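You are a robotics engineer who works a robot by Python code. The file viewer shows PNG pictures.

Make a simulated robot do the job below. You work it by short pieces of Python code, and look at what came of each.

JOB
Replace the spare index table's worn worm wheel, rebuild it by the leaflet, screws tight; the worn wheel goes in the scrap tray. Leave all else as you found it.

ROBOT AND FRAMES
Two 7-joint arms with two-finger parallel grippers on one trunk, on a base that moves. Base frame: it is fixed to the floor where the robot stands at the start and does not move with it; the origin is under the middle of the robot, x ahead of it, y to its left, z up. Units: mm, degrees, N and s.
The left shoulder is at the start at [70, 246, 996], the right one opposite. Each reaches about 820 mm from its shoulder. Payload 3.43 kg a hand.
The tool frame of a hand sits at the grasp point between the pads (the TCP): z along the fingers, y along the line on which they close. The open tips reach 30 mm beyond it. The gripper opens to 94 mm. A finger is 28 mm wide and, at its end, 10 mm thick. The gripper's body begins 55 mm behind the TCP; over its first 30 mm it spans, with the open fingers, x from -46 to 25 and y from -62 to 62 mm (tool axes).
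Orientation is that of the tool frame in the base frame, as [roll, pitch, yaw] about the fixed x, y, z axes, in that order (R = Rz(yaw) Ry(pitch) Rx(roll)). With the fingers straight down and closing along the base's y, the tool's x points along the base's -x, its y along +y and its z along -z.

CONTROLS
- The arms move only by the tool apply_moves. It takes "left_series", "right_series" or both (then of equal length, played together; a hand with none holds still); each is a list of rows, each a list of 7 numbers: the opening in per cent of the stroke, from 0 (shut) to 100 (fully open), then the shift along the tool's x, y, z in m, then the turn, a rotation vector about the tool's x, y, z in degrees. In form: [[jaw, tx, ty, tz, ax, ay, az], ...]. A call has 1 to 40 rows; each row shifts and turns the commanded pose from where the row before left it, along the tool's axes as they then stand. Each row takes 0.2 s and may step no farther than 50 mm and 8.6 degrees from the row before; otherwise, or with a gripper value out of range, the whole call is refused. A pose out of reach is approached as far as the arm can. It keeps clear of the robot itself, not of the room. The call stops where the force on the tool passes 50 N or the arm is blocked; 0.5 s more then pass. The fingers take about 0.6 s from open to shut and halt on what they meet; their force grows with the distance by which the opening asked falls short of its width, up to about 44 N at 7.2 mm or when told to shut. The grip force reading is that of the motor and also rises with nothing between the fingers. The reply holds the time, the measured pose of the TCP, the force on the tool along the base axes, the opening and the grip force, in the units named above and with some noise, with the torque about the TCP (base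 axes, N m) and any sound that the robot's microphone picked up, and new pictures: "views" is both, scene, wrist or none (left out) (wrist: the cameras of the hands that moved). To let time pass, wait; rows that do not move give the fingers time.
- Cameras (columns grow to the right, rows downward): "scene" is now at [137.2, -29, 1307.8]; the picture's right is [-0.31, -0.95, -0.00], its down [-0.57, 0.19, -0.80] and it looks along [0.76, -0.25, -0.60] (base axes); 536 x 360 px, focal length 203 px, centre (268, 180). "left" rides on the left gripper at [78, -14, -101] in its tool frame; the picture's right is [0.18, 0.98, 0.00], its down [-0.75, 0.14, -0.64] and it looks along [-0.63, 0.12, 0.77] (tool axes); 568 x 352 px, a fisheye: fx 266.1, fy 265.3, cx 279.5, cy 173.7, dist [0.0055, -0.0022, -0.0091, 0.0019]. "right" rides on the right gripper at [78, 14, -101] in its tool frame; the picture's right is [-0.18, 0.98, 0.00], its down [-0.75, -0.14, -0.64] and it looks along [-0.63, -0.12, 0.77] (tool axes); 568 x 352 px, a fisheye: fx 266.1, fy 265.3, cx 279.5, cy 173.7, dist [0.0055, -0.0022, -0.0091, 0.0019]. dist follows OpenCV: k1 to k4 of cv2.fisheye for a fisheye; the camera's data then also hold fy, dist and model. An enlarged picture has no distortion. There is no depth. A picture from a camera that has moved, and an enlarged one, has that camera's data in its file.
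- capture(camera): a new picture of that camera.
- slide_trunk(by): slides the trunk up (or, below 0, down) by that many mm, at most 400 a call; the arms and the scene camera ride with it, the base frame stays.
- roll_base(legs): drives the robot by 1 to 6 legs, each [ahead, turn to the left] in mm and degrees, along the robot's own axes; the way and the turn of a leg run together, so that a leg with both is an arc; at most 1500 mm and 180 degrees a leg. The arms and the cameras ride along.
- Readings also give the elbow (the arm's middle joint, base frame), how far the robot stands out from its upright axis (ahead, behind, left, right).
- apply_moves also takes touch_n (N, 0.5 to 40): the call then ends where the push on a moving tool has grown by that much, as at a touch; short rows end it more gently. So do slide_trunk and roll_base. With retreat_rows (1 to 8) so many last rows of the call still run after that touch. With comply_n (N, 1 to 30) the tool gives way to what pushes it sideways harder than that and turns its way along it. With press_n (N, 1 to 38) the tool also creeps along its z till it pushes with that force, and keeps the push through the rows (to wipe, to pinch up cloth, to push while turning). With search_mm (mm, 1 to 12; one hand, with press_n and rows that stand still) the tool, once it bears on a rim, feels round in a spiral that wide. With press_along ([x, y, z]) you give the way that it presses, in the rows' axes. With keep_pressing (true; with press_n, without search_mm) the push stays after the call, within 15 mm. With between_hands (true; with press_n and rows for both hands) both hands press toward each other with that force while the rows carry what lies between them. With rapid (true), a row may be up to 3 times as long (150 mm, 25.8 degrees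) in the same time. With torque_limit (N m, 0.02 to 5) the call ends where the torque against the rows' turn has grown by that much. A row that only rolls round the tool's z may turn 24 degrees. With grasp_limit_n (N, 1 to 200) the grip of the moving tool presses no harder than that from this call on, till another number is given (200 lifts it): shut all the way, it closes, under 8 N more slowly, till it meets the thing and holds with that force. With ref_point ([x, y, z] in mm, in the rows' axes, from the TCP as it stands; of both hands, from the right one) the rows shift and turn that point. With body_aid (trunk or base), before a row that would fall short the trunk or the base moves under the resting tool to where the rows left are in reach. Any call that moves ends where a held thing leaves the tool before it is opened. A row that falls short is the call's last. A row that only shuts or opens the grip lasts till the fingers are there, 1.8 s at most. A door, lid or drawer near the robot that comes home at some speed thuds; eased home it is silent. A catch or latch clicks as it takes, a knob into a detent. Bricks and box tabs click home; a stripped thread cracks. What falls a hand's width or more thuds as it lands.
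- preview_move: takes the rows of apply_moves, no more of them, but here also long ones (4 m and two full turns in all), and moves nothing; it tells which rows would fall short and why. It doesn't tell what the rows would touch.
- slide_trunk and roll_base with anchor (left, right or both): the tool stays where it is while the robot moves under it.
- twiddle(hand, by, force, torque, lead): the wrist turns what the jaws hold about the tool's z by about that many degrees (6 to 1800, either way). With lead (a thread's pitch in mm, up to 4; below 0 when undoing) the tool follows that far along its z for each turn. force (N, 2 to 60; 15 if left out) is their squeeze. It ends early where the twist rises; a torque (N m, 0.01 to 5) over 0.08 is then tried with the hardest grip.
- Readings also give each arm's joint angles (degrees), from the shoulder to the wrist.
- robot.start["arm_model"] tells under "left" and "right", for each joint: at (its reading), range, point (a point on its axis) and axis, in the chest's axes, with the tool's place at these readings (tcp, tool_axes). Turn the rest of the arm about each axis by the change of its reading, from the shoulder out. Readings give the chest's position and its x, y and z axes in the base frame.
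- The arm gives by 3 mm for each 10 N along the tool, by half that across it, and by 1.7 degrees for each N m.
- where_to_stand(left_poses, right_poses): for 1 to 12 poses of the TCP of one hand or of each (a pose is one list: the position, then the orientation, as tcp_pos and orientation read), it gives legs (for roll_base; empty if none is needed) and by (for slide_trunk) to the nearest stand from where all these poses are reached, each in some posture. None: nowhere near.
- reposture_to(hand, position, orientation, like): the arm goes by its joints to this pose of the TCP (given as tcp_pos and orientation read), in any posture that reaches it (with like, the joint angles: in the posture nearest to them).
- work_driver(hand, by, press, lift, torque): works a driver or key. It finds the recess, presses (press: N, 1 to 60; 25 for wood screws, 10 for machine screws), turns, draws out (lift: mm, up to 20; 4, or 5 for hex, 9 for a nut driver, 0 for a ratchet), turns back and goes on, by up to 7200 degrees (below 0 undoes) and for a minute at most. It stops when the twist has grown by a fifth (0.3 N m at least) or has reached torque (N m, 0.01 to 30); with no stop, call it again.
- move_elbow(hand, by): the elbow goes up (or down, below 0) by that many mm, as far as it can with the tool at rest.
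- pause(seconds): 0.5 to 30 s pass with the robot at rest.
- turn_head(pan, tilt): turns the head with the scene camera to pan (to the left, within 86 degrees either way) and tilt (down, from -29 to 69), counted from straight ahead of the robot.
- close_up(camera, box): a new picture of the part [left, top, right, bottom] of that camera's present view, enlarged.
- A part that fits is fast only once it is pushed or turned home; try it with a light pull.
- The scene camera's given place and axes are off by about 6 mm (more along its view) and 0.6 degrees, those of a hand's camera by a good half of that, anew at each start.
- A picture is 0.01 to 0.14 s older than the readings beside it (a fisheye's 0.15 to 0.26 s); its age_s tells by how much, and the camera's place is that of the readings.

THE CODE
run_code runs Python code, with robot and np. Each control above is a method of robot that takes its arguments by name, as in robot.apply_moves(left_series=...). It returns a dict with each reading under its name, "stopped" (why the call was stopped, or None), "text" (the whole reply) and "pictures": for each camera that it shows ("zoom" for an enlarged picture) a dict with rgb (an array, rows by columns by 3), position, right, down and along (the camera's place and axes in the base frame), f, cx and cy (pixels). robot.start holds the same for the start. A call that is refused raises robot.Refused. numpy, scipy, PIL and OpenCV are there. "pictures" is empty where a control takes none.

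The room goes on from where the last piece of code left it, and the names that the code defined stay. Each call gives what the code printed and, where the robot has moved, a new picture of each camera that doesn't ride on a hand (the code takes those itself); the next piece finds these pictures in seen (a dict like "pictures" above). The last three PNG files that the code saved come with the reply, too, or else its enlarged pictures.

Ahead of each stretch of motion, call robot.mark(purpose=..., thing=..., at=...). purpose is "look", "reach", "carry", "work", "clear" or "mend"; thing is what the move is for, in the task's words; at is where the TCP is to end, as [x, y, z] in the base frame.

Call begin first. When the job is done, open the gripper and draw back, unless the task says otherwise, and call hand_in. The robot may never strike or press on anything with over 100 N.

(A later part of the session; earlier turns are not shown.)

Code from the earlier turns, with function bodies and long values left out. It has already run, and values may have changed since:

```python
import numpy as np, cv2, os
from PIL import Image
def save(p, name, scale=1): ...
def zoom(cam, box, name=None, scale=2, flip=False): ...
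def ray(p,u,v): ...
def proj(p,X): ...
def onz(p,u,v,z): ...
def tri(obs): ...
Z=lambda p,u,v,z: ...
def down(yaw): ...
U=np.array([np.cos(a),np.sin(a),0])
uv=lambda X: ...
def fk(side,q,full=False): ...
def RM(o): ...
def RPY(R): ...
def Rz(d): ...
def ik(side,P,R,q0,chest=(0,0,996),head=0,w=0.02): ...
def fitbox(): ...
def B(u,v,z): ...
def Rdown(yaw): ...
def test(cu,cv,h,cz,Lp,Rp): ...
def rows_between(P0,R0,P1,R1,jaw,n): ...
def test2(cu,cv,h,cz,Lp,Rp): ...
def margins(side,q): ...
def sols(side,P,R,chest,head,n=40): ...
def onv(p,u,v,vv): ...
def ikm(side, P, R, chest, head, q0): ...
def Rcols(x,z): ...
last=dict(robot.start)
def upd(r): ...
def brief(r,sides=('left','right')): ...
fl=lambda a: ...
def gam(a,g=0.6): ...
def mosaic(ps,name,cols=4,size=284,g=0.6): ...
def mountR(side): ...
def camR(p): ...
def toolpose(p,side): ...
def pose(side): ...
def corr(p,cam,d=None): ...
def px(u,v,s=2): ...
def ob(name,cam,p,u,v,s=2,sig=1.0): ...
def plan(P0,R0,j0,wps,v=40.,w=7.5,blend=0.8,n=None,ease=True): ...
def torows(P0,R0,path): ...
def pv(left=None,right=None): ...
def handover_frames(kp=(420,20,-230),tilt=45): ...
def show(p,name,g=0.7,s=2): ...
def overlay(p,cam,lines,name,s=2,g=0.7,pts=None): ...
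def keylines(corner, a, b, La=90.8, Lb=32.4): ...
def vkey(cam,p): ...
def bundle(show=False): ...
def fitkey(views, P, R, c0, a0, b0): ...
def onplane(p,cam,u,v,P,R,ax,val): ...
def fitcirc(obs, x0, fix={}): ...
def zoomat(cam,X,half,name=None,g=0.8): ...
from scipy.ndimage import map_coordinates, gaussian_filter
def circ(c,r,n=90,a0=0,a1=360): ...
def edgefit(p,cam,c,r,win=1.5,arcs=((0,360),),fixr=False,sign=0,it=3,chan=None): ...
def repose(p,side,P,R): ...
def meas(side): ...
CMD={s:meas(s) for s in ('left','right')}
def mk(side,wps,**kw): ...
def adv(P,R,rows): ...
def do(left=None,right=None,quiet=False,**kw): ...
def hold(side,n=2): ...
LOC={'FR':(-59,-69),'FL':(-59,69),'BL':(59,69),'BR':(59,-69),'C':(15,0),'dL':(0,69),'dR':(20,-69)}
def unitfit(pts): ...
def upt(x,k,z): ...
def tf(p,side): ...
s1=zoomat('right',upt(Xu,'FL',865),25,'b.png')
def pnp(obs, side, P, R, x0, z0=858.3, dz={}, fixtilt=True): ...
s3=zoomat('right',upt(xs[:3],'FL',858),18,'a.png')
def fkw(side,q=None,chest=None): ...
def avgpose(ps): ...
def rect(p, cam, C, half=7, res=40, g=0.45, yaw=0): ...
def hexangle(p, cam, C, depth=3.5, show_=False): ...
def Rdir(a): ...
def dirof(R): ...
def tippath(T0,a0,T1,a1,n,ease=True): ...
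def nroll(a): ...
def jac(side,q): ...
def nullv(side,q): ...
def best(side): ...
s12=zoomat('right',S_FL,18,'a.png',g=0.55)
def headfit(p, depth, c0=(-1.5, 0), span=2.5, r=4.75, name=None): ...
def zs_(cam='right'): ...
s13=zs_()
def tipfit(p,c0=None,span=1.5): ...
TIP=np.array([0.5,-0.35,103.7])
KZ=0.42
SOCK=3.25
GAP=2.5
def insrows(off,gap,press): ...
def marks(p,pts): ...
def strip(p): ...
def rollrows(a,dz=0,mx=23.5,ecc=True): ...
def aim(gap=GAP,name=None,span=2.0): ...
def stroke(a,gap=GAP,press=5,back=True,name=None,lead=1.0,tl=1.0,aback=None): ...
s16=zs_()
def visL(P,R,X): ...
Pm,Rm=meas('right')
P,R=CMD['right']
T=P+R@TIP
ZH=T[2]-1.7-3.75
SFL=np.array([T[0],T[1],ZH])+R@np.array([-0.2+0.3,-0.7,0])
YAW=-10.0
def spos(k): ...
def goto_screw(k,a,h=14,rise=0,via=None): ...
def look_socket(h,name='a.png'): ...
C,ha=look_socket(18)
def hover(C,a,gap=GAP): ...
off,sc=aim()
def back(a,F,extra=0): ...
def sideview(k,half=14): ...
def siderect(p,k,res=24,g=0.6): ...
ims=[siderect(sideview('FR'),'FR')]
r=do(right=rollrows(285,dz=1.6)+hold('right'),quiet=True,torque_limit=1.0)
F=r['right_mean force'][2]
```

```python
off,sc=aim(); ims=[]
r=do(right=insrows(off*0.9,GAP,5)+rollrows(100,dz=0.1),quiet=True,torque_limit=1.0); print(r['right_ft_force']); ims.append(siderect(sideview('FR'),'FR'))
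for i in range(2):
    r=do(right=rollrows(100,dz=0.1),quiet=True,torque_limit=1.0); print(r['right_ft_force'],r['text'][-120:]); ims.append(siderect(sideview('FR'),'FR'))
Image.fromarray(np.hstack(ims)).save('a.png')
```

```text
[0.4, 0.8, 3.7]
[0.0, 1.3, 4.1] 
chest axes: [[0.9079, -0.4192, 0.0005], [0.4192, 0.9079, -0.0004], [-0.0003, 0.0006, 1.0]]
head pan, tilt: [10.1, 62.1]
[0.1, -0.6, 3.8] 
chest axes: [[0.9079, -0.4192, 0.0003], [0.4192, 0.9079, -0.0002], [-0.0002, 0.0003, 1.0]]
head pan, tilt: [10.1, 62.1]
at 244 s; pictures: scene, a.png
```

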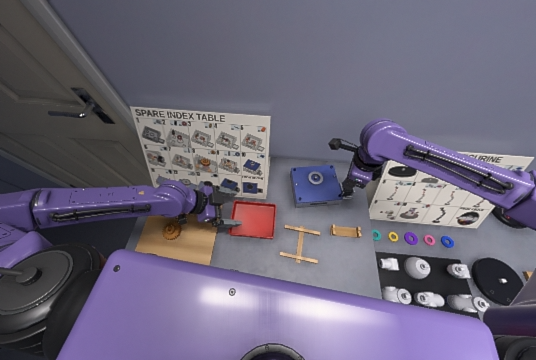

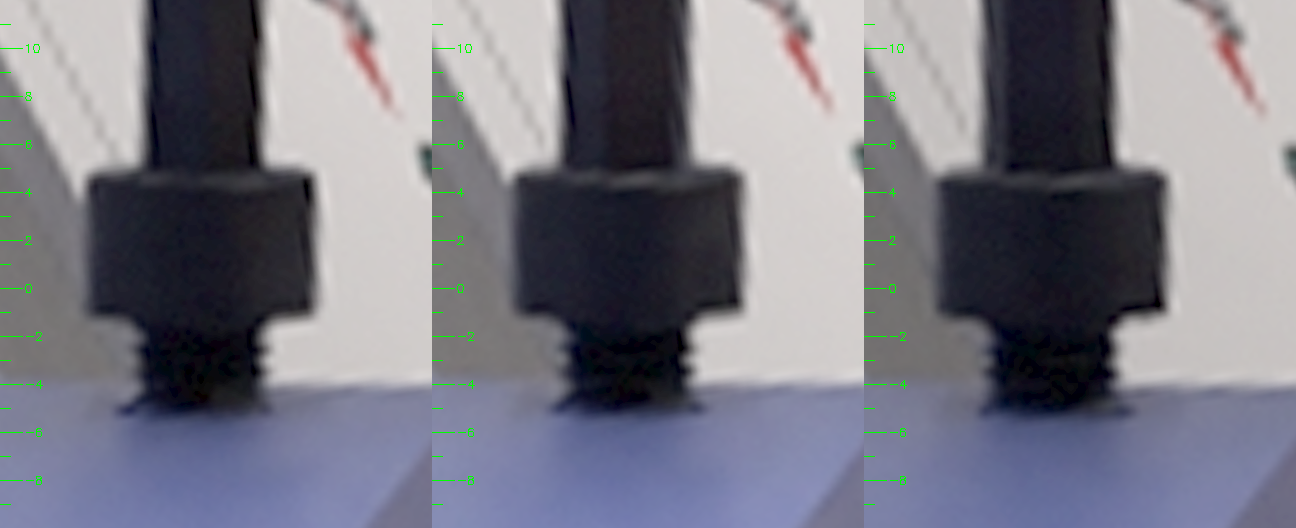

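```python
P,R=CMD['right']; up=3.8*KZ+SOCK+2
rows=[[0,0,0,-up/2000,0,0,0]]*2
P1,R1=adv(P,R,rows)
# lift, then roll back 300 deg while travelling to the back-left screw
tgtT=spos('BL')+[0,0,18]; T1=P1+R1@TIP; n=18; path=[]
w=np.minimum(1,np.minimum(np.arange(1,n+1),np.arange(n,0,-1))/2.); s=np.cumsum(w)/w.sum()
for i in range(n):
    a=411-300*min(1,s[i]*1.22); Ri=Rdir(a); st=np.clip((s[i]-0.25)/0.75,0,1); st=st*st*(3-2*st)
    Ti=T1+(tgtT-T1)*st; Ti[2]=T1[2]+(ZH+24-T1[2])*min(1,s[i]*5)-6*np.clip((s[i]-0.85)/0.15,0,1)
    path.append((Ti-Ri@TIP,Ri,0))
print([(round(float(uv(p[0]+p[1]@np.array([88,16,0]))[0]))) for p in path])
rows=rows+torows(P1,R1,path); print(np.abs(np.array(rows)).max(0))
robot.mark(purpose='reach',thing='back left screw',at=fl(path[-1][0]))
try:
    if pv(right=rows): r=do(right=rows)
except robot.Refused as e: print(e)
```

```text
[909, 931, 941, 938, 924, 901, 875, 848, 826, 811, 807, 816, 836, 867, 887, 893, 896, 896]
[ 0.    0.02  0.02  0.01  0.    0.   21.53]
preview 20 rows: every row is in reach
row 3 steps farther than a row can; nothing moved
at 244 s; pictures: scene
```

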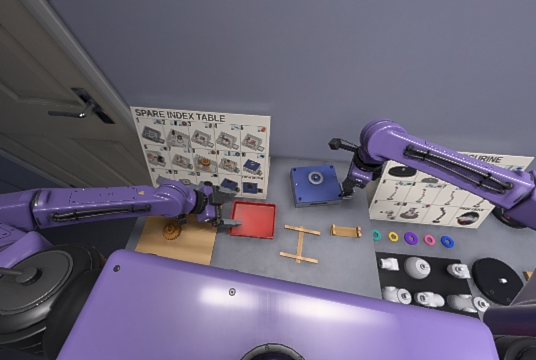

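```python
r=do(right=rows[:2]+hold('right',1)+rows[2:],rapid=True); print(r['right_elbow'])
C,ha=look_socket(18)
P,R=meas('right'); w1=zoomat('scene',P+[0,0,150],130)
overlay(w1,'scene',[circ(P+[0,0,z],55) for z in (150,190,230)]+[[P,P+[0,0,230]]],'c.png')
```

```text
t=248.6 stopped=None
 right: P=[889.9, -311.3, 980.7] O=[-179.9, -0.1, 111.1] F=[1.2, 0.4, -0.2] T=[-0.03, 0.01, 0.01] w=4.3 gf=44.0 q=[113.0, 8.1, 52.7, 83.3, -39.3, -73.5, 124.6]
 {"right joints allow a turn about the tool's z of": [80.0, -320.0], 'robot x, y, heading': [421.9, -83.3, -24.9], 'chest position': [425.3, -80.9, 1216.7]}
   right cmd [ 889.  -311.1  979.7] [180.   0. 111.] meas-cmd [0.6 0.3 0.8] [0.04 0.13 0.11] 
[627.1, -467.3, 1314.0]
off [0.65 0.05] 5.44 hex (np.float64(11.523258632056644), np.float64(53.0), np.float64(3.25), 2.55) tip (array([-1.46, -0.53]), np.float64(4.17))
at 249 s; pictures: scene, a.png, b.png, c.png
```

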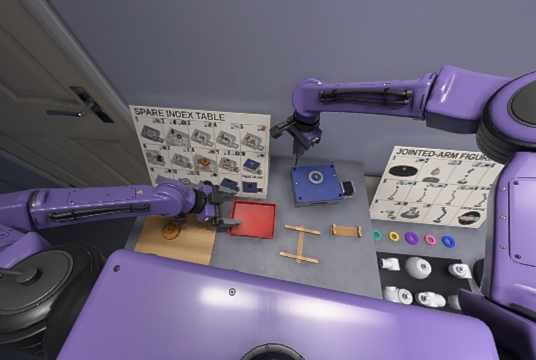

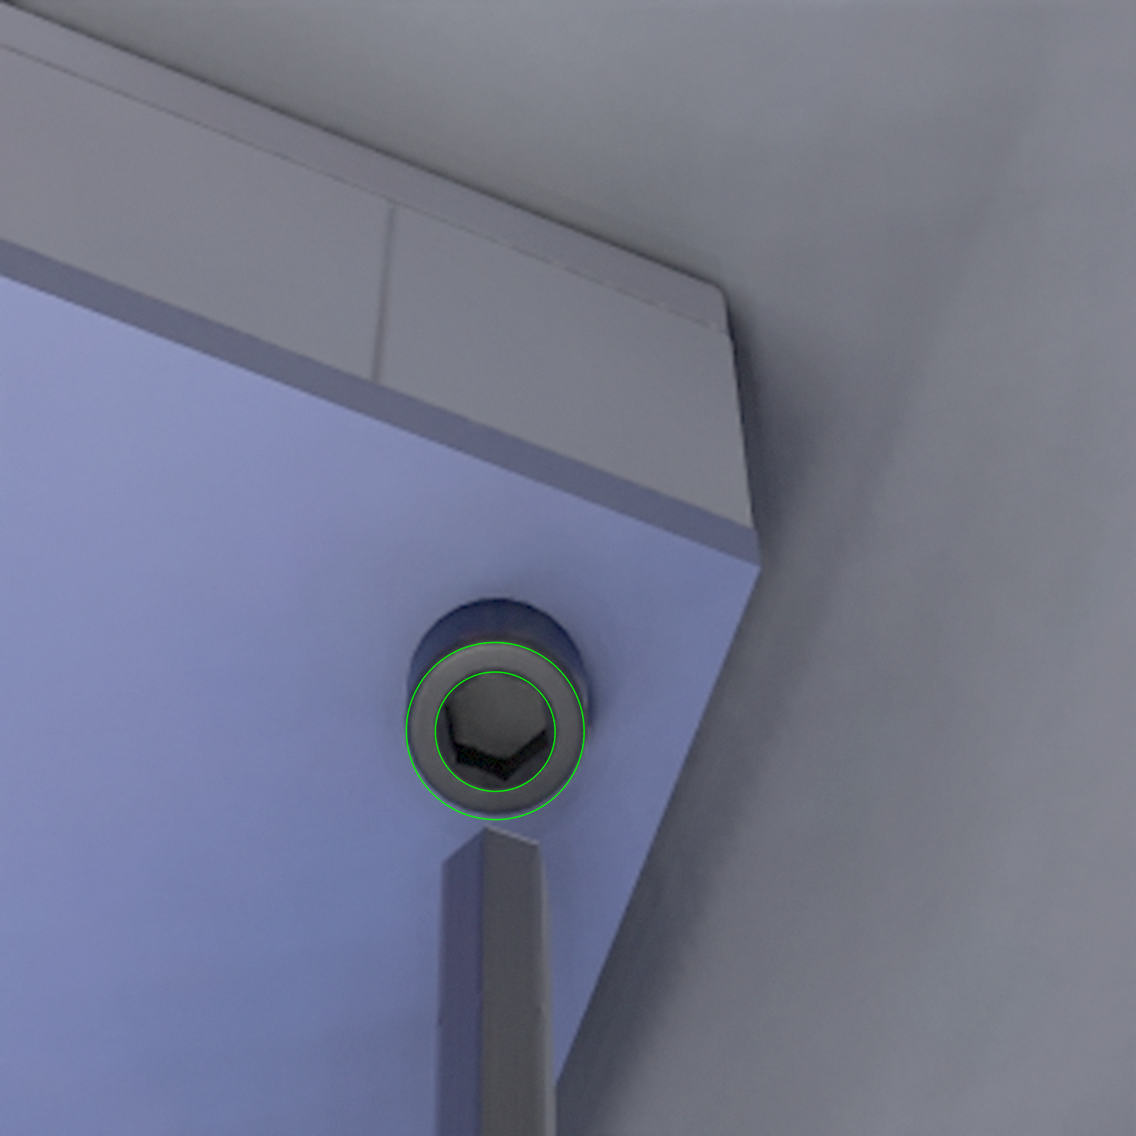

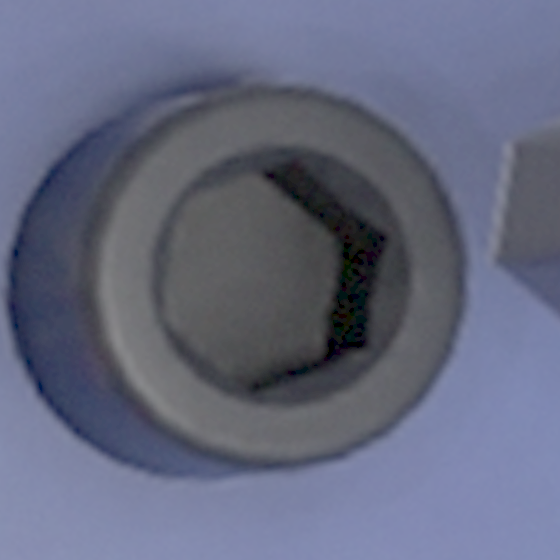

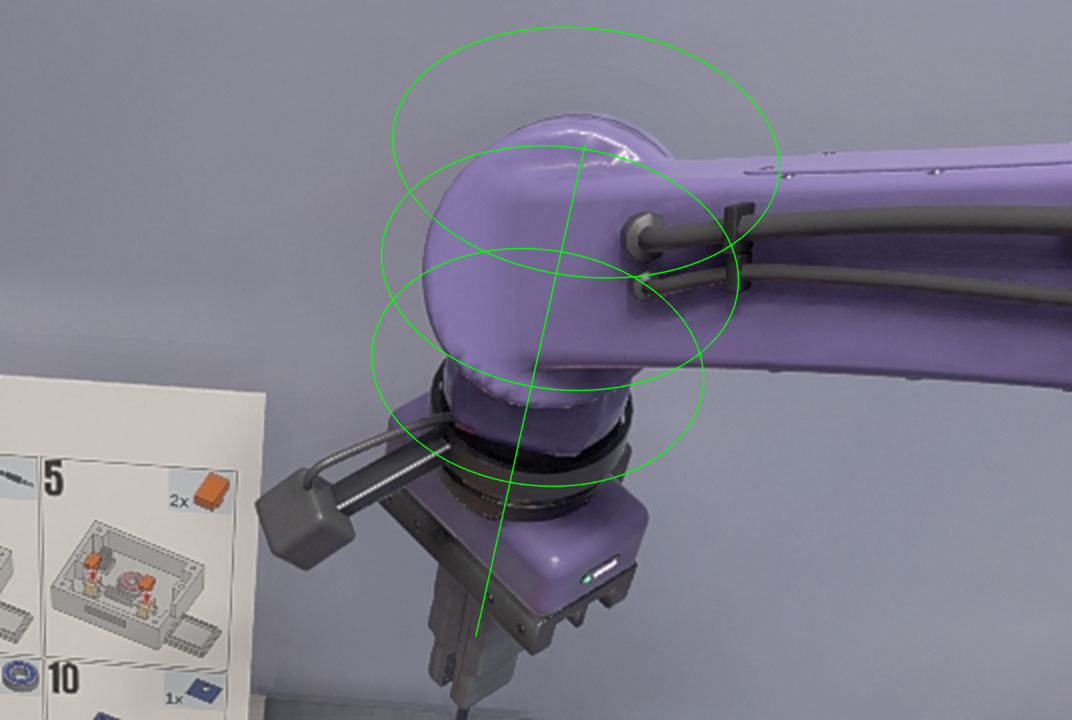

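```python
TIP[:2]=[-1.4,-0.5]; C[2]-=0.3
r=hover(C,111)
robot.mark(purpose='work',thing='back left screw',at=fl(CMD['right'][0]-[0,0,6]))
for i in range(4):
    if stroke(180,press=6) is None: break
p=zs_(); headfit(p,TIP[2]+GAP,name='a.png')
Image.fromarray(siderect(sideview('BL'),'BL')).save('b.png')
```

```text
t=253.0 tip=[-1.26 -0.48] aim=[-0.75 -0.9 ] F=[ 0.95 -0.27  4.48] Tz=0.0 floor=958.02 zread=958.9 in=[-0.55 -0.35] w=4.3 q7=-40.8 el=1208.5  []
t=258.8 tip=[-1.42 -0.62] aim=[-0.4  0.5] F=[0.8  0.76 5.1 ] Tz=-0.02 floor=958.14 zread=959.7 in=[-0.55 -0.1 ] w=4.3 q7=-41.2 el=1208.7  []
t=264.5 tip=[-1.58 -0.67] aim=[0.05 0.65] F=[-0.38  0.69  4.73] Tz=-0.01 floor=958.11 zread=960.4 in=[-0.45  0.25] w=4.3 q7=-41.3 el=1208.0  []
t=270.4 tip=[-1.65 -0.53] aim=[ 0.75 -0.4 ] F=[0.85 0.03 4.82] Tz=0.01 floor=958.11 zread=960.0 in=[-0.4  -0.15] w=4.3 q7=-41.3 el=1207.9  []
at 273 s; pictures: scene, a.png, b.png
```

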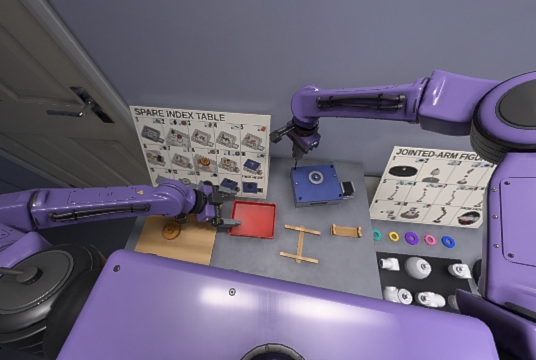

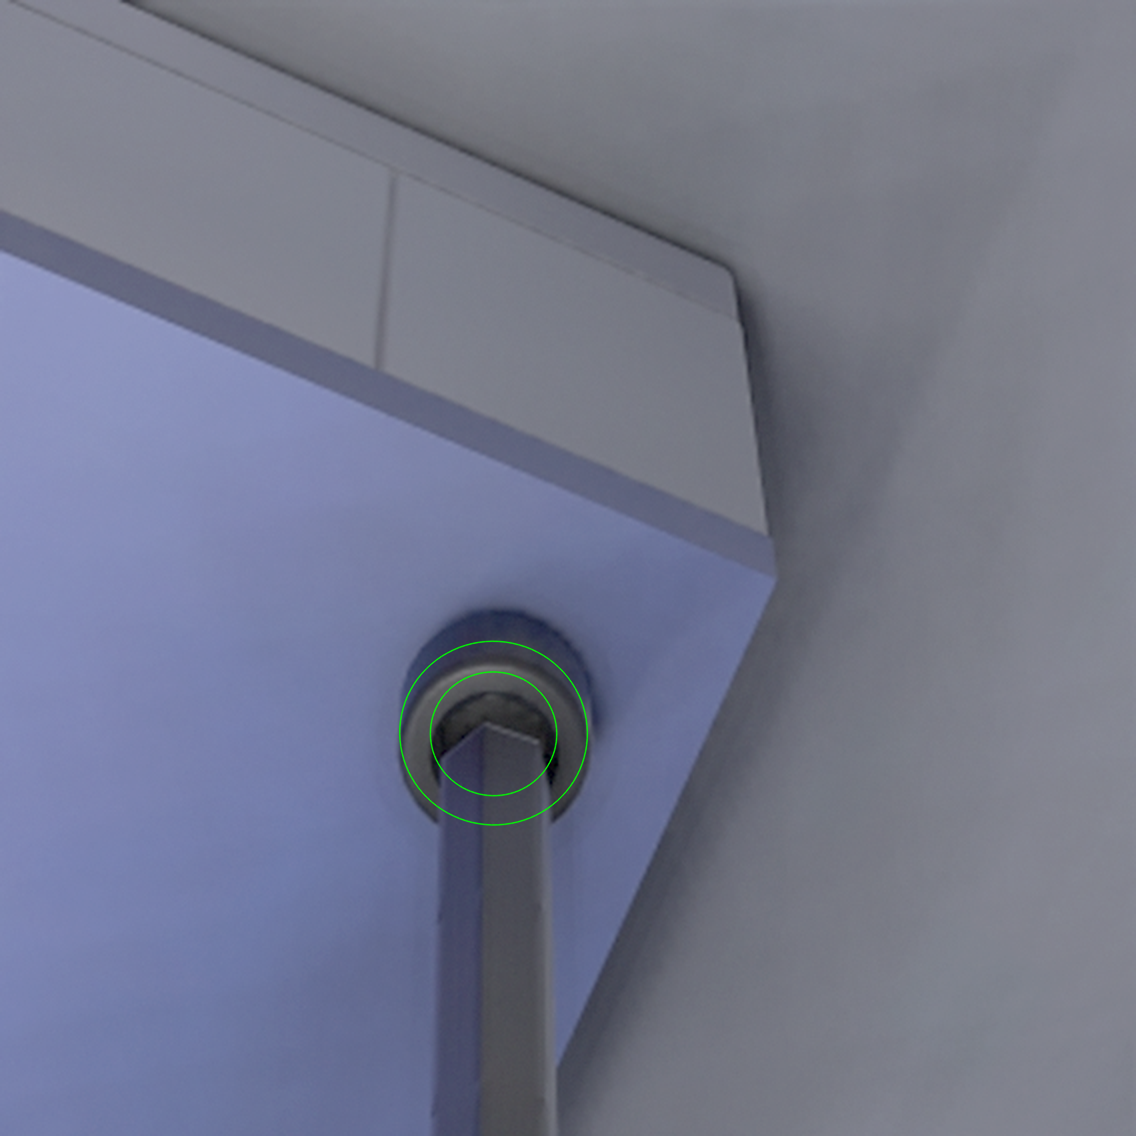

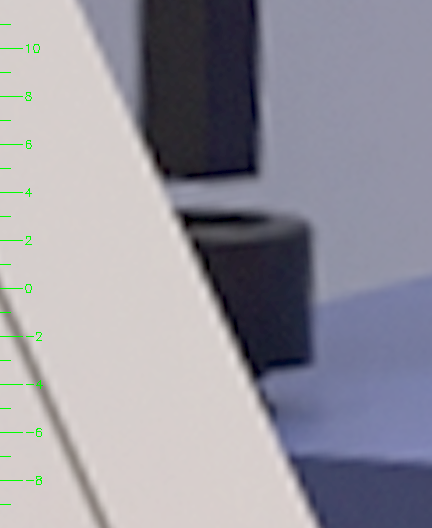

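```python
def headfit(p,depth,c0=(-1.5,0),span=2.5,r=4.75,name=None,ret=False):
    pc=corr(tf(p,'right'),'right'); g=gaussian_filter(np.sqrt(p['rgb'].astype(float)),(0.7,0.7,0)); gg=g.mean(2)
    def ring(c,r,t,img,dr=0.22):
        v=[]
        for d in (-dr,dr):
            q=proj(pc,np.stack([c[0]+(r+d)*np.cos(t),c[1]+(r+d)*np.sin(t),np.full(len(t),-depth)],1)); v.append(map_coordinates(img,[q[:,1],q[:,0]],order=1))
        return v[1]-v[0]
    ts=np.radians(np.r_[np.arange(50,95,4.),np.arange(245,290,4.)]); tn=np.radians(np.arange(115,226,5.)); ti=np.radians(np.arange(85,256,5.))
    sq=lambda s: np.mean(np.sign(s)*np.sqrt(np.abs(s)))
    def score(c): return sq(ring(c,4.8,ts,g[...,2]))+0.6*sq(-ring(c,4.75,tn,g[...,1]))+1.3*sq(ring(c,3.2,ti,gg))
    c=np.array(c0,float)
    for sp,stp in ((span,0.25),(0.25,0.0625)):
        grid=[(score(c+[dx,dy]),dx,dy) for dx in np.arange(-sp,sp+1e-6,stp) for dy in np.arange(-sp,sp+1e-6,stp)]
        b=max(grid); c=c+b[1:]
    if name or ret:
        im=rect(tf(p,'right'),'right',[c[0],c[1],-depth],half=7,res=24,g=0.5)
        for rr in (3.2,4.8): cv2.circle(im,(168,168),int(rr*24),(0,255,0),1,cv2.LINE_AA)
        if name: Image.fromarray(im).save(name)
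        if ret: return im
    return np.array([-c[0],c[1]])-TIP[:2],round(b[0],2)
tests=[(p,106.2),(s1,123.6),(s3,104.4),(s12,105.3),(s13,106.2),(s16,106.2)]
ims=[headfit(a_,d_,c0=(1,0) if i in(0,5) else (-0.5,0),ret=True) for i,(a_,d_) in enumerate(tests)]
Image.fromarray(np.vstack([np.hstack(ims[:3]),np.hstack(ims[3:])])).save('a.png')
```

```text
at 273 s; pictures: a.png
```

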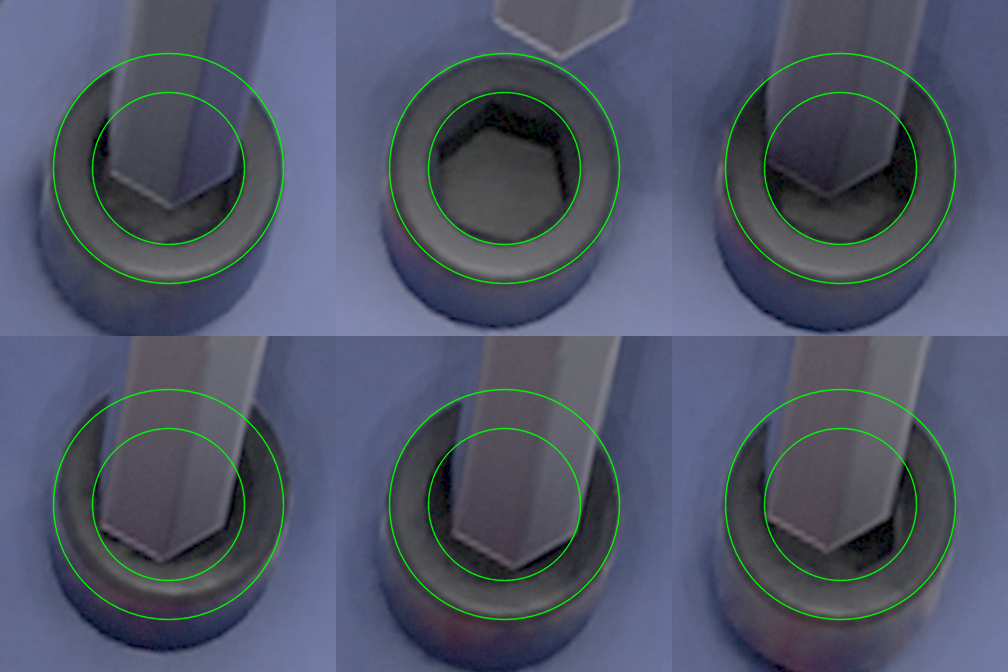

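```python
def aim(gap=GAP,name=None,span=1.75):
    p=zs_(); t,ts=tipfit(p,span=1.0)
    if ts>2.8: TIP[:2]=0.7*t+0.3*TIP[:2]
    return headfit(p,TIP[2]+gap-0.2,c0=(-TIP[0],TIP[1]),span=span,name=name)
ims=[]
for i in range(5):
    if stroke(180,press=6,back=(i<4)) is None: break
    if i>=2: ims.append(siderect(sideview('BL'),'BL'))
Image.fromarray(np.hstack(ims)).save('a.png')
```

```text
t=276.1 tip=[-1.7  -0.58] aim=[ 0.25 -0.06] F=[0.35 0.29 4.72] Tz=-0.02 floor=958.08 zread=961.0 in=[-0.19 -0.19] w=4.3 q7=-41.1 el=1213.4  []
t=281.8 tip=[-1.72 -0.6 ] aim=[0.38 0.25] F=[ 0.13 -0.63  6.68] Tz=0.01 floor=958.86 zread=961.5 in=[-0.12 -0.06] w=4.3 q7=-41.7 el=1215.2  []
t=287.8 tip=[-1.68 -0.56] aim=[-0.56  0.19] F=[-0.37  0.11  4.24] Tz=-0.01 floor=958.62 zread=962.4 in=[-0.19  0.25] w=4.3 q7=-41.6 el=1213.1  []
t=293.4 tip=[-1.66 -0.44] aim=[-0.38 -0.19] F=[-0.39  0.88  6.51] Tz=-0.02 floor=959.34 zread=962.1 in=[-0.19  0.19] w=4.3 q7=-42.2 el=1218.5  []
t=299.1 tip=[-1.66 -0.39] aim=[ 0.44 -0.62] F=[-0.53  0.83  5.13] Tz=-0.04 floor=959.47 zread=963.1 in=[-0.25  0.  ] w=4.3 q7=-42.5 el=1217.7  []
at 299 s; pictures: scene, a.png
```

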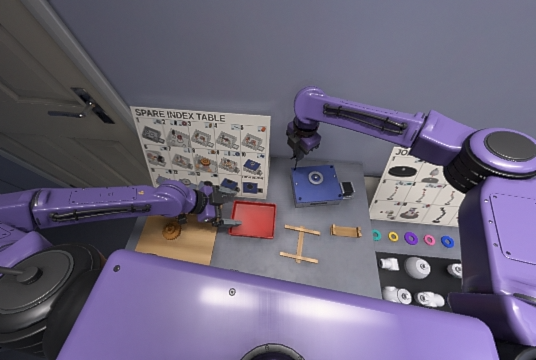

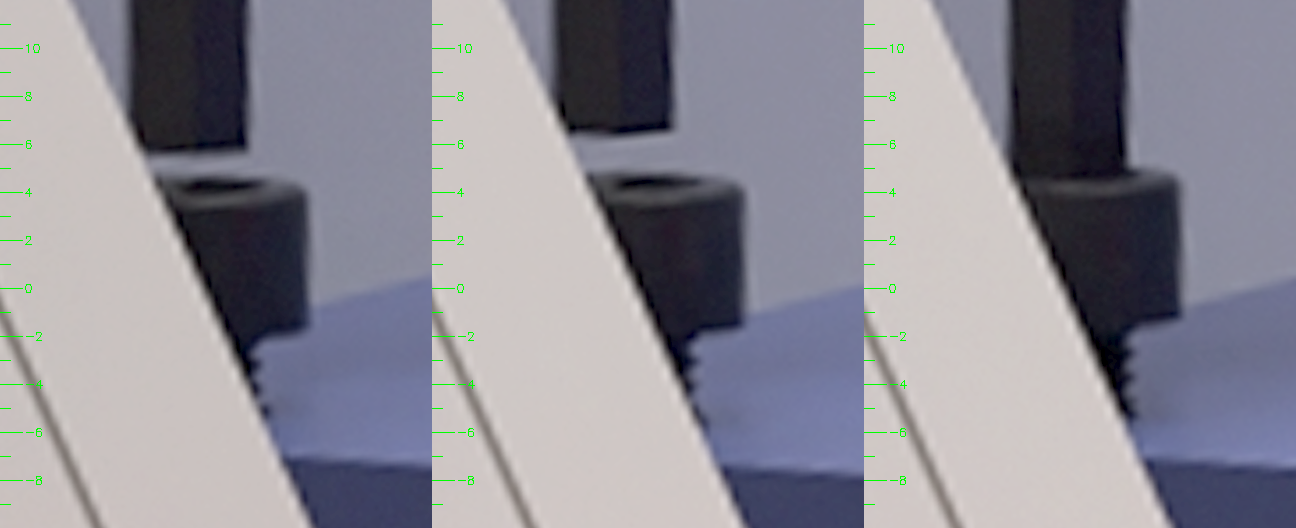

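```python
back(180,5.1)
stroke(180,press=6,back=False)
ims.append(siderect(sideview('BL'),'BL')); Image.fromarray(np.hstack(ims[-2:])).save('a.png')
print(meas('right')[0],fkw('right')[0],CMD['right'][0])
```

```text
t=304.9 tip=[-1.75 -0.39] aim=[-0.06 -0.25] F=[-0.53  0.19  4.89] Tz=0.02 floor=959.49 zread=962.1 in=[-0.31  0.06] w=4.3 q7=-42.2 el=1216.0  []
[ 889.75 -313.75  962.14] [ 890.06 -314.42  962.74] [ 888.56 -314.12  957.44]
at 305 s; pictures: scene, a.png
```

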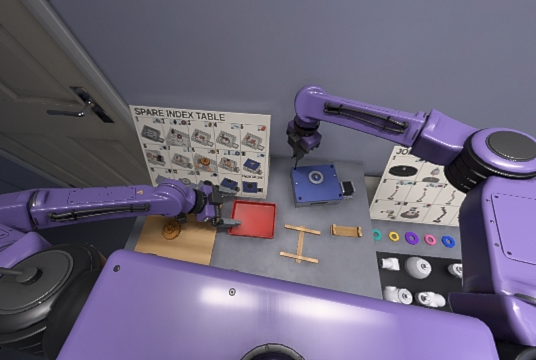

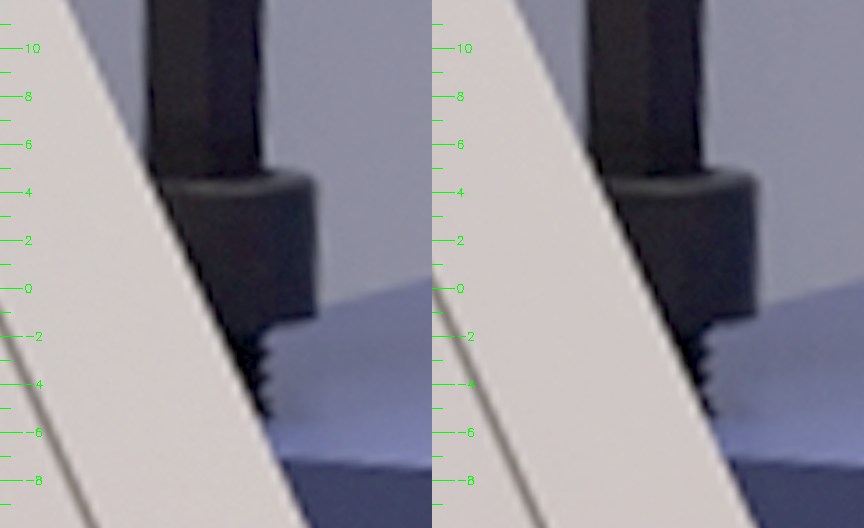

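```python
def resync(F=0):
    Pm=(meas('right')[0]*2+fkw('right')[0])/3; CMD['right']=(Pm-[0,0,F*KZ],CMD['right'][1])
def travel(tgtT,a0,a1,F,zc=24):
    P,R=CMD['right']; up=F*KZ+SOCK+2; rows=[[0,0,0,-up/2000,0,0,0]]*2; P1,R1=adv(P,R,rows); T1=P1+R1@TIP
    n=max(int(np.ceil(abs(a1-a0)*1.15/22))+2,9); path=[]
    w=np.minimum(1,np.minimum(np.arange(1,n+1),np.arange(n,0,-1))/2.); s=np.cumsum(w)/w.sum()
    for i in range(n):
        a=a0+(a1-a0)*np.clip((s[i]-0.03)*1.15,0,1); Ri=Rdir(a); st=np.clip((s[i]-0.15)/0.85,0,1); st=st*st*(3-2*st)
        Ti=T1+(tgtT-T1)*st; Ti[2]=T1[2]+(ZH+zc-T1[2])*min(1,s[i]*5)-(ZH+zc-tgtT[2])*np.clip((s[i]-0.8)/0.2,0,1)
        path.append((Ti-Ri@TIP,Ri,0))
    cu=max(uv(p[0]+p[1]@np.array([x,y,0]))[0] for p in path for x,y in [(108,5),(100,33),(25,50),(25,-50),(-25,50),(-25,-50),(-46,16),(-46,-16)])
    print('max u of hand',round(cu,1))
    return rows+torows(P1,R1,path),path[-1][0],cu
resync(4.9)
rows,Pe,cu=travel(spos('BR')+[0,0,18]-15*U,291,111,4.9)
robot.mark(purpose='reach',thing='back right screw',at=fl(Pe+15*U))
if cu<1020 and pv(right=rows):
    r=do(right=rows,rapid=True)
    P,R=CMD['right']; r=do(right=mk('right',[(P+15*U,R,0,3)],ease=False),touch_n=4); print(r['right_elbow'],r['stands out'])
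    C,ha=look_socket(18); Image.fromarray(siderect(sideview('BR'),'BR')).save('c.png')
```

```text
max u of hand 1005.7
preview 14 rows: every row is in reach
t=308.1 stopped=None
 right: P=[848.0, -442.5, 980.4] O=[-180.0, -0.2, 110.7] F=[0.8, 0.2, -0.6] T=[-0.01, 0.0, -0.04] w=4.3 gf=43.9 q=[118.2, 25.7, 44.2, 92.0, -42.3, -70.3, 111.9]
 {"right joints allow a turn about the tool's z of": [110.0, -310.0], 'robot x, y, heading': [421.9, -83.3, -24.9], 'chest position': [425.6, -82.4, 1218.8]}
   right cmd [ 850.6 -441.4  979.7] [180.   0. 111.] meas-cmd [-2.2 -1.   1. ] [ 0.14  0.03 -0.3 ] 
t=309.5 stopped=None
 right: P=[862.9, -446.8, 981.0] O=[-179.8, -0.1, 110.9] F=[0.5, 1.0, -0.5] T=[0.01, -0.02, 0.0] w=4.3 gf=43.6 q=[116.6, 24.0, 44.8, 87.5, -40.5, -71.5, 109.9]
 {"right joints allow a turn about the tool's z of": [110.0, -300.0], 'robot x, y, heading': [421.9, -83.3, -24.9], 'chest position': [425.8, -82.1, 1218.8]}
   right cmd [ 864.7 -446.5  979.7] [-180.    0.  111.] meas-cmd [-1.2  0.4  0.9] [ 0.06  0.15 -0.1 ] 
[576.4, -530.2, 1318.6] [609.0, 272.0, 601.0, 424.0]
off [-1.5   3.69] 4.43 hex (np.float64(8.722194691281604), np.float64(53.0), np.float64(2.75), 2.55) tip (array([-2.35, -0.49]), np.float64(4.85))
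at 309 s; pictures: scene, a.png, b.png, c.png
```

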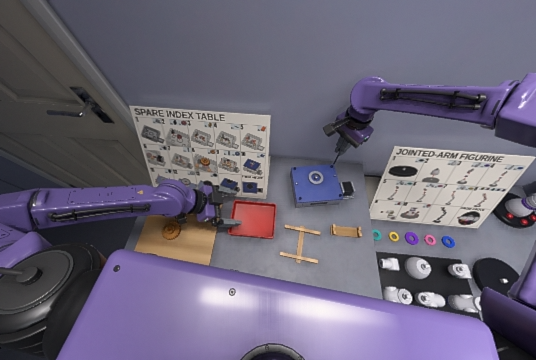

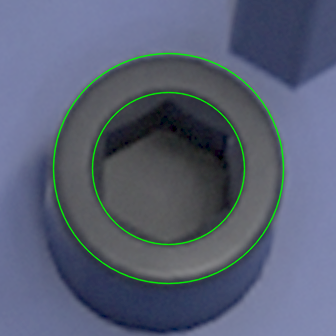

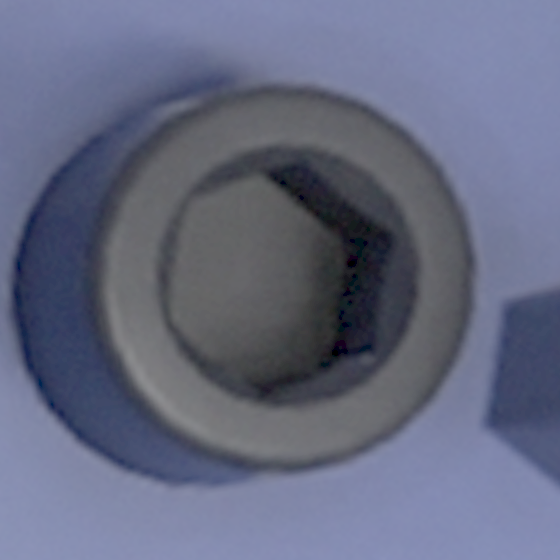

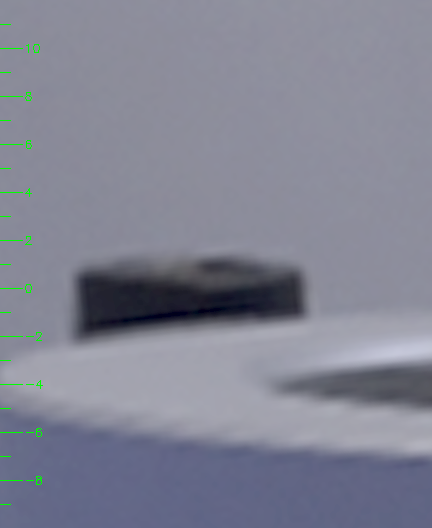

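```python
import inspect
TIP[:2]=[-2.3,-0.5]
robot.mark(purpose='reach',thing='back right screw',at=fl(np.array(C)+[0,0,GAP]-Rdir(111)@TIP))
r=hover(C,111); brief(r,['right'])
print(aim(name='a.png'),TIP)
Image.fromarray(siderect(sideview('BR'),'BR')).save('b.png')
```

```text
t=310.4 stopped=None
 right: P=[868.0, -445.4, 965.3] O=[-179.8, 0.0, 110.9] F=[-0.7, 0.5, 0.0] T=[-0.04, 0.04, -0.01] w=4.3 gf=44.1 q=[114.6, 22.7, 44.3, 85.8, -41.4, -69.8, 109.1]
 {"right joints allow a turn about the tool's z of": [110.0, -300.0], 'robot x, y, heading': [421.9, -83.3, -24.9], 'chest position': [425.8, -82.2, 1218.8]}
(array([ 1.94, -1.25]), np.float64(4.27)) [ -2.23  -0.45 103.7 ]
at 310 s; pictures: scene, a.png, b.png
```

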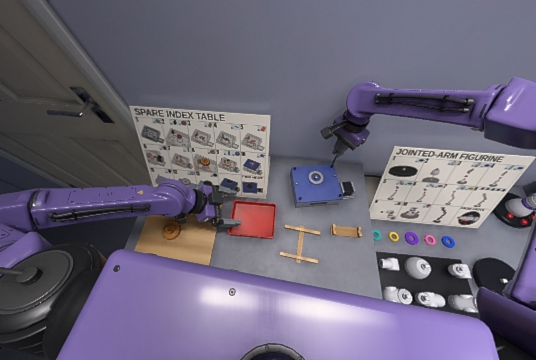

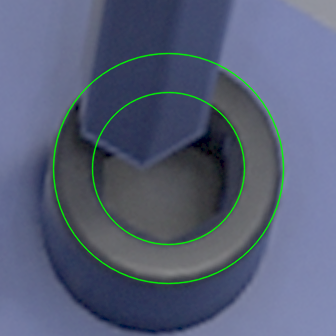

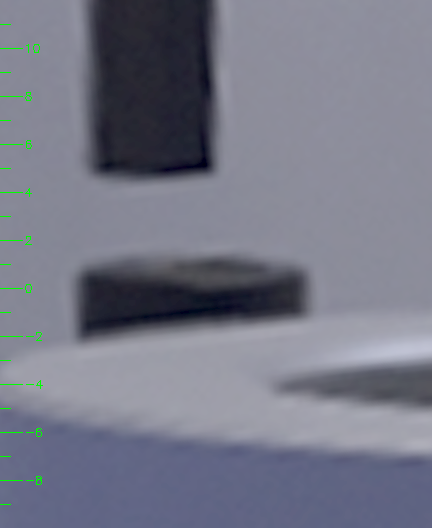

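```python
off,sc=headfit(zs_(),TIP[2]+3.9,c0=(-TIP[0]+1.2,TIP[1]-1.2),span=2.0,name='a.png'); print(off,sc)
```

```text
[ 1.05 -1.39] 3.11
at 310 s; pictures: a.png
```

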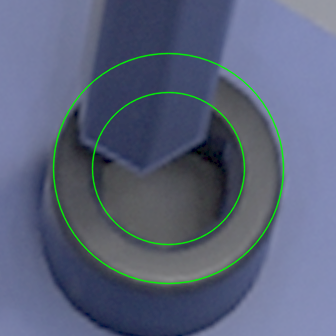

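```python
robot.mark(purpose='work',thing='back right screw',at=fl(CMD['right'][0]+[0,0,-7]))
do(right=[[0,0.0011,-0.0015,0.0013,0,0,0]],quiet=True)
z=stroke(149,back=False,name='a.png'); brief(last,['right'])
Image.fromarray(siderect(sideview('BR'),'BR')).save('b.png')
```

```text
t=313.9 tip=[-2.2  -0.45] aim=[ 0.81 -1.81] F=[ 0.55 -0.45  6.1 ] Tz=0.0 floor=958.03 zread=958.5 in=[-0.25 -0.12] w=4.3 q7=-28.3 el=1236.0  []
t=313.9 stopped=None
 right: P=[865.1, -449.4, 959.1] O=[179.9, 0.3, -100.2] F=[-0.8, 0.1, 6.7] T=[-0.08, 0.01, 0.0] w=4.3 gf=43.9 q=[96.7, 33.2, 69.8, 85.8, -56.9, -88.1, -28.3]
 {'robot x, y, heading': [421.9, -83.3, -24.9], 'chest position': [425.1, -80.8, 1218.5], 'arm_model': {'left': {'at': [154.11, -8.48, 32.78, 79.42, 18.57, -88.6, 61.05], 'range': [[-66.0, 170.0], [-23.0, 147.0], [-147.0, 147.0], [2.0, 144.0], [-164.0, 164.0], [-164.0, 164.0], [-172.0, 172.0]], 'point': [[69.9, 177.2, 0.1], [69.9, 246.4, 0.1], [107.4, 233.6, 77.3], [216.3, 187.8, 244.7], [309.4, 127.2, 244.3], [488.7, 1.3, 183.4], [488.7, 1.3, 128.4]], 'axis': [[0.0, -1.0, 0.0001], [-0.8997, 0.0, 0.4366], [-0.4318, 0.1474, -0.8898], [0.5412, 0.8315, -0.1249], [-0.7885, 0.5535, 0.268], [-0.7582, -0.4185, 0.5001], [-0.0004, 0.0004, 1.0]], 'slides': [False, False, False, False, False, False, False], 'tcp': [488.8, 1.2, -6.6], 'tool_axes': [[-1.0, 0.0005, -0.0004], [0.0005, 1.0, -0.0004], [0.0004, -0.0004, -1.0]]}, 'right': {'at': [169.6, -19.82, -45.35, 109.55, 49.76, -93.37, -21.58], 'range': [[-66.0, 170.0], [-23.0, 147.0], [-147.0, 147.0], [2.0, 144.0], [-164.0, 164.0], [-164.0, 164.0], [-172.0, 172.0]], 'point': [[69.9, -177.0, 0.1], [69.9, -246.2, 0.1], [84.6, -216.7, 80.5], [140.8, -167.8, 271.3], [220.9, -244.6, 276.3], [365.4, -413.9, 229.6], [365.5, -413.9, 174.6]], 'axis':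 [[0.0, -1.0, 0.0001], [0.9836, 0.0, -0.1804], [0.1697, 0.3392, 0.9253], [0.6568, 0.6611, -0.3628], [0.6356, -0.7442, -0.2054], [-0.3177, -0.8053, -0.5005], [0.0011, 0.0, -1.0]], 'slides': [False, False, False, False, False, False, False], 'tcp': [365.6, -413.9, 39.6], 'tool_axes': [[-1.0, -0.0004, -0.0011], [-0.0004, 1.0, 0.0], [0.0011, 0.0, -1.0]]}}, "left joints allow a turn about the tool's z of": [160.0, -180.0], "right joints allow a turn about the tool's z of": [260.0, -150.0], 'stopped in row 5 (left hand)': "the force on the tool changed by as much as was asked; the commanded pose now lies on the row's line, as far along as the tool got", 'turned': 0.0}{'left_mean force': [-0.27, 0.25, 0.18], 'right_mean force': [0.55, -0.45, 6.1]}
at 314 s; pictures: scene, a.png, b.png
```

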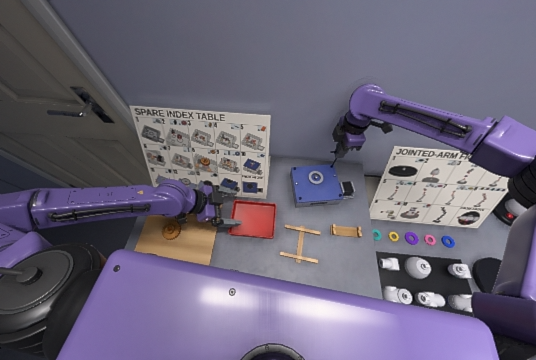

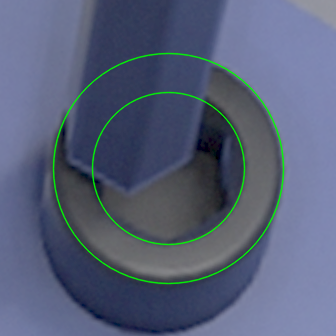

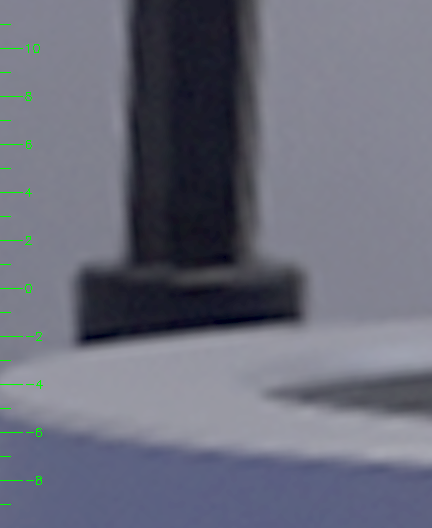

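```python
back(180,6.1)
ims=[]
for i in range(4):
    z=stroke(180,name='a.png')
    if z is None: break
    ims.append(siderect(sideview('BR'),'BR',res=12))
if ims: Image.fromarray(np.hstack(ims)).save('b.png')
```

```text
t=319.7 tip=[-2.36 -0.54] aim=[-0.38  0.06] F=[0.5  0.17 4.1 ] Tz=-0.01 floor=958.16 zread=960.0 in=[-0.25 -0.19] w=4.3 q7=-28.2 el=1235.7  []
t=325.4 tip=[-2.55 -0.66] aim=[-0.44  0.5 ] F=[0.86 1.75 4.24] Tz=-0.01 floor=958.34 zread=960.0 in=[0.   0.19] w=4.3 q7=-28.6 el=1236.7  []
t=331.3 tip=[-2.52 -0.66] aim=[-0.19  0.5 ] F=[1.36 1.07 5.82] Tz=0.03 floor=959.18 zread=961.3 in=[-0.12  0.19] w=4.3 q7=-28.5 el=1237.9  []
t=337.2 tip=[-2.47 -0.54] aim=[1.19 0.  ] F=[-0.18  0.11  4.25] Tz=-0.02 floor=959.37 zread=961.9 in=[-0.12  0.  ] w=4.3 q7=-28.5 el=1237.5  []
at 340 s; pictures: scene, a.png, b.png
```

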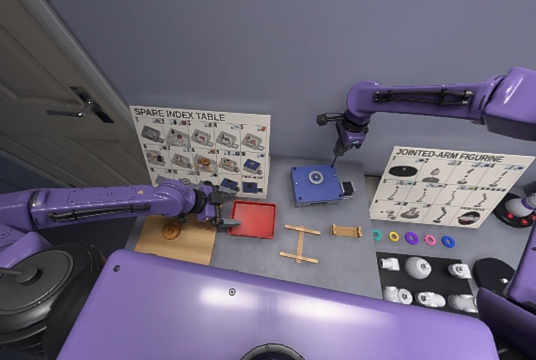

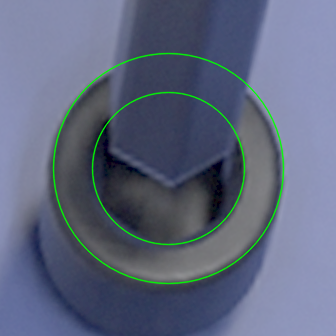

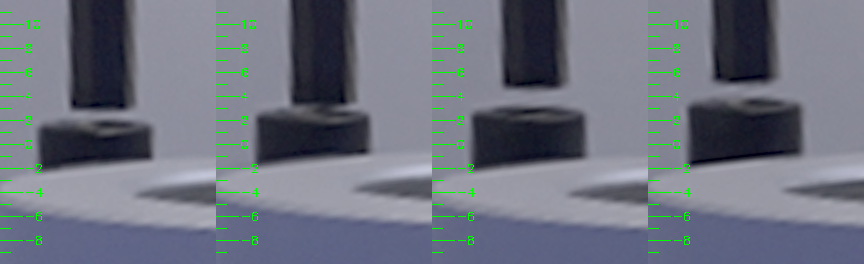

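```python
ims=[]
for i in range(4):
    z=stroke(180,name='a.png',back=(i<3))
    if z is None: break
    ims.append(siderect(sideview('BR'),'BR',res=12))
if ims: Image.fromarray(np.hstack(ims)).save('b.png')
```

```text
t=342.9 tip=[-2.57 -0.56] aim=[-0.12  0.  ] F=[-0.04  0.15  4.52] Tz=0.02 floor=959.67 zread=961.9 in=[-0.12  0.  ] w=4.3 q7=-28.0 el=1240.6  []
t=348.7 tip=[-2.61 -0.58] aim=[0.25 0.06] F=[0.22 0.42 4.27] Tz=-0.01 floor=959.86 zread=962.0 in=[0.   0.12] w=4.3 q7=-28.0 el=1241.3  []
t=354.5 tip=[-2.61 -0.54] aim=[-0.25  0.19] F=[-0.54  0.5   4.9 ] Tz=0.01 floor=960.32 zread=962.2 in=[0. 0.] w=4.3 q7=-28.2 el=1239.2  []
t=360.3 tip=[-2.64 -0.54] aim=[-0.56 -0.62] F=[ 0.44 -0.16  5.95] Tz=0.01 floor=961.22 zread=962.1 in=[ 0.06 -0.12] w=4.3 q7=-28.0 el=1237.6  []
at 360 s; pictures: scene, a.png, b.png
```

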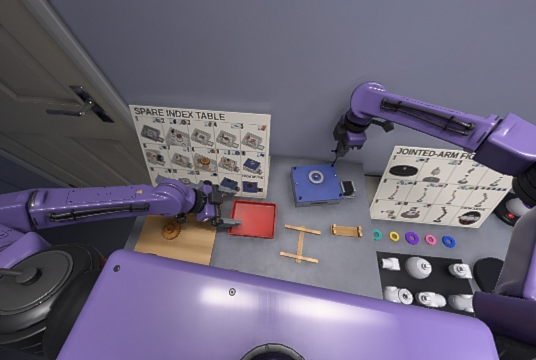

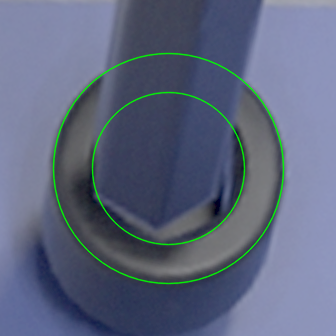

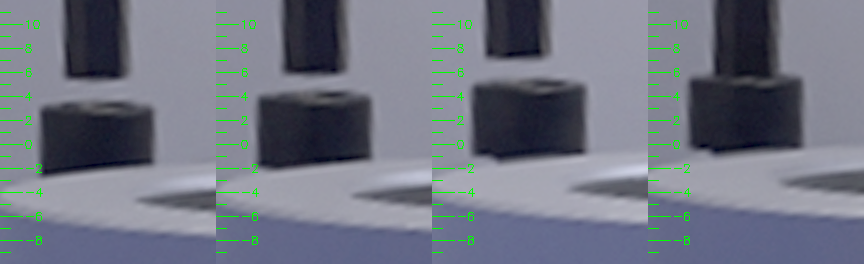

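```python
p=sideview('BR'); sBR1=siderect(p,'BR'); Image.fromarray(sBR1).save('a.png')
Image.fromarray(np.hstack([siderect(sideview(k),k,res=16) for k in ('FL','FR','BL','BR')])).save('b.png')
```

```text
at 360 s; pictures: a.png, b.png
```

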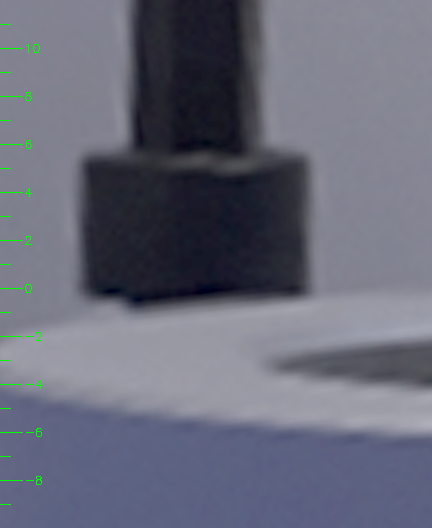

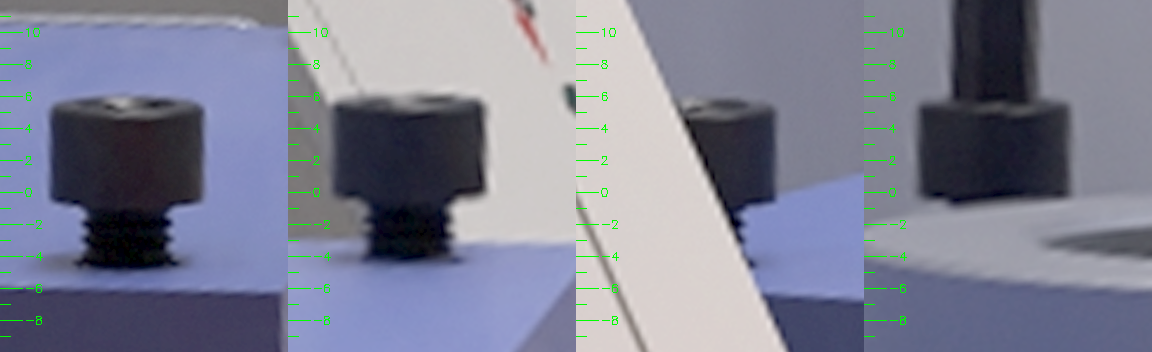

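```python
back(180,5.95)
z=stroke(180,name='a.png',back=False)
sBR2=siderect(sideview('BR'),'BR'); Image.fromarray(np.hstack([sBR1,sBR2])).save('b.png')
```

```text
t=366.3 tip=[-2.57 -0.65] aim=[-0.12  0.31] F=[ 0.4  -0.02  2.63] Tz=-0.01 floor=960.72 zread=963.4 in=[-0.06  0.  ] w=4.3 q7=-28.6 el=1241.4  []
at 366 s; pictures: scene, a.png, b.png
```

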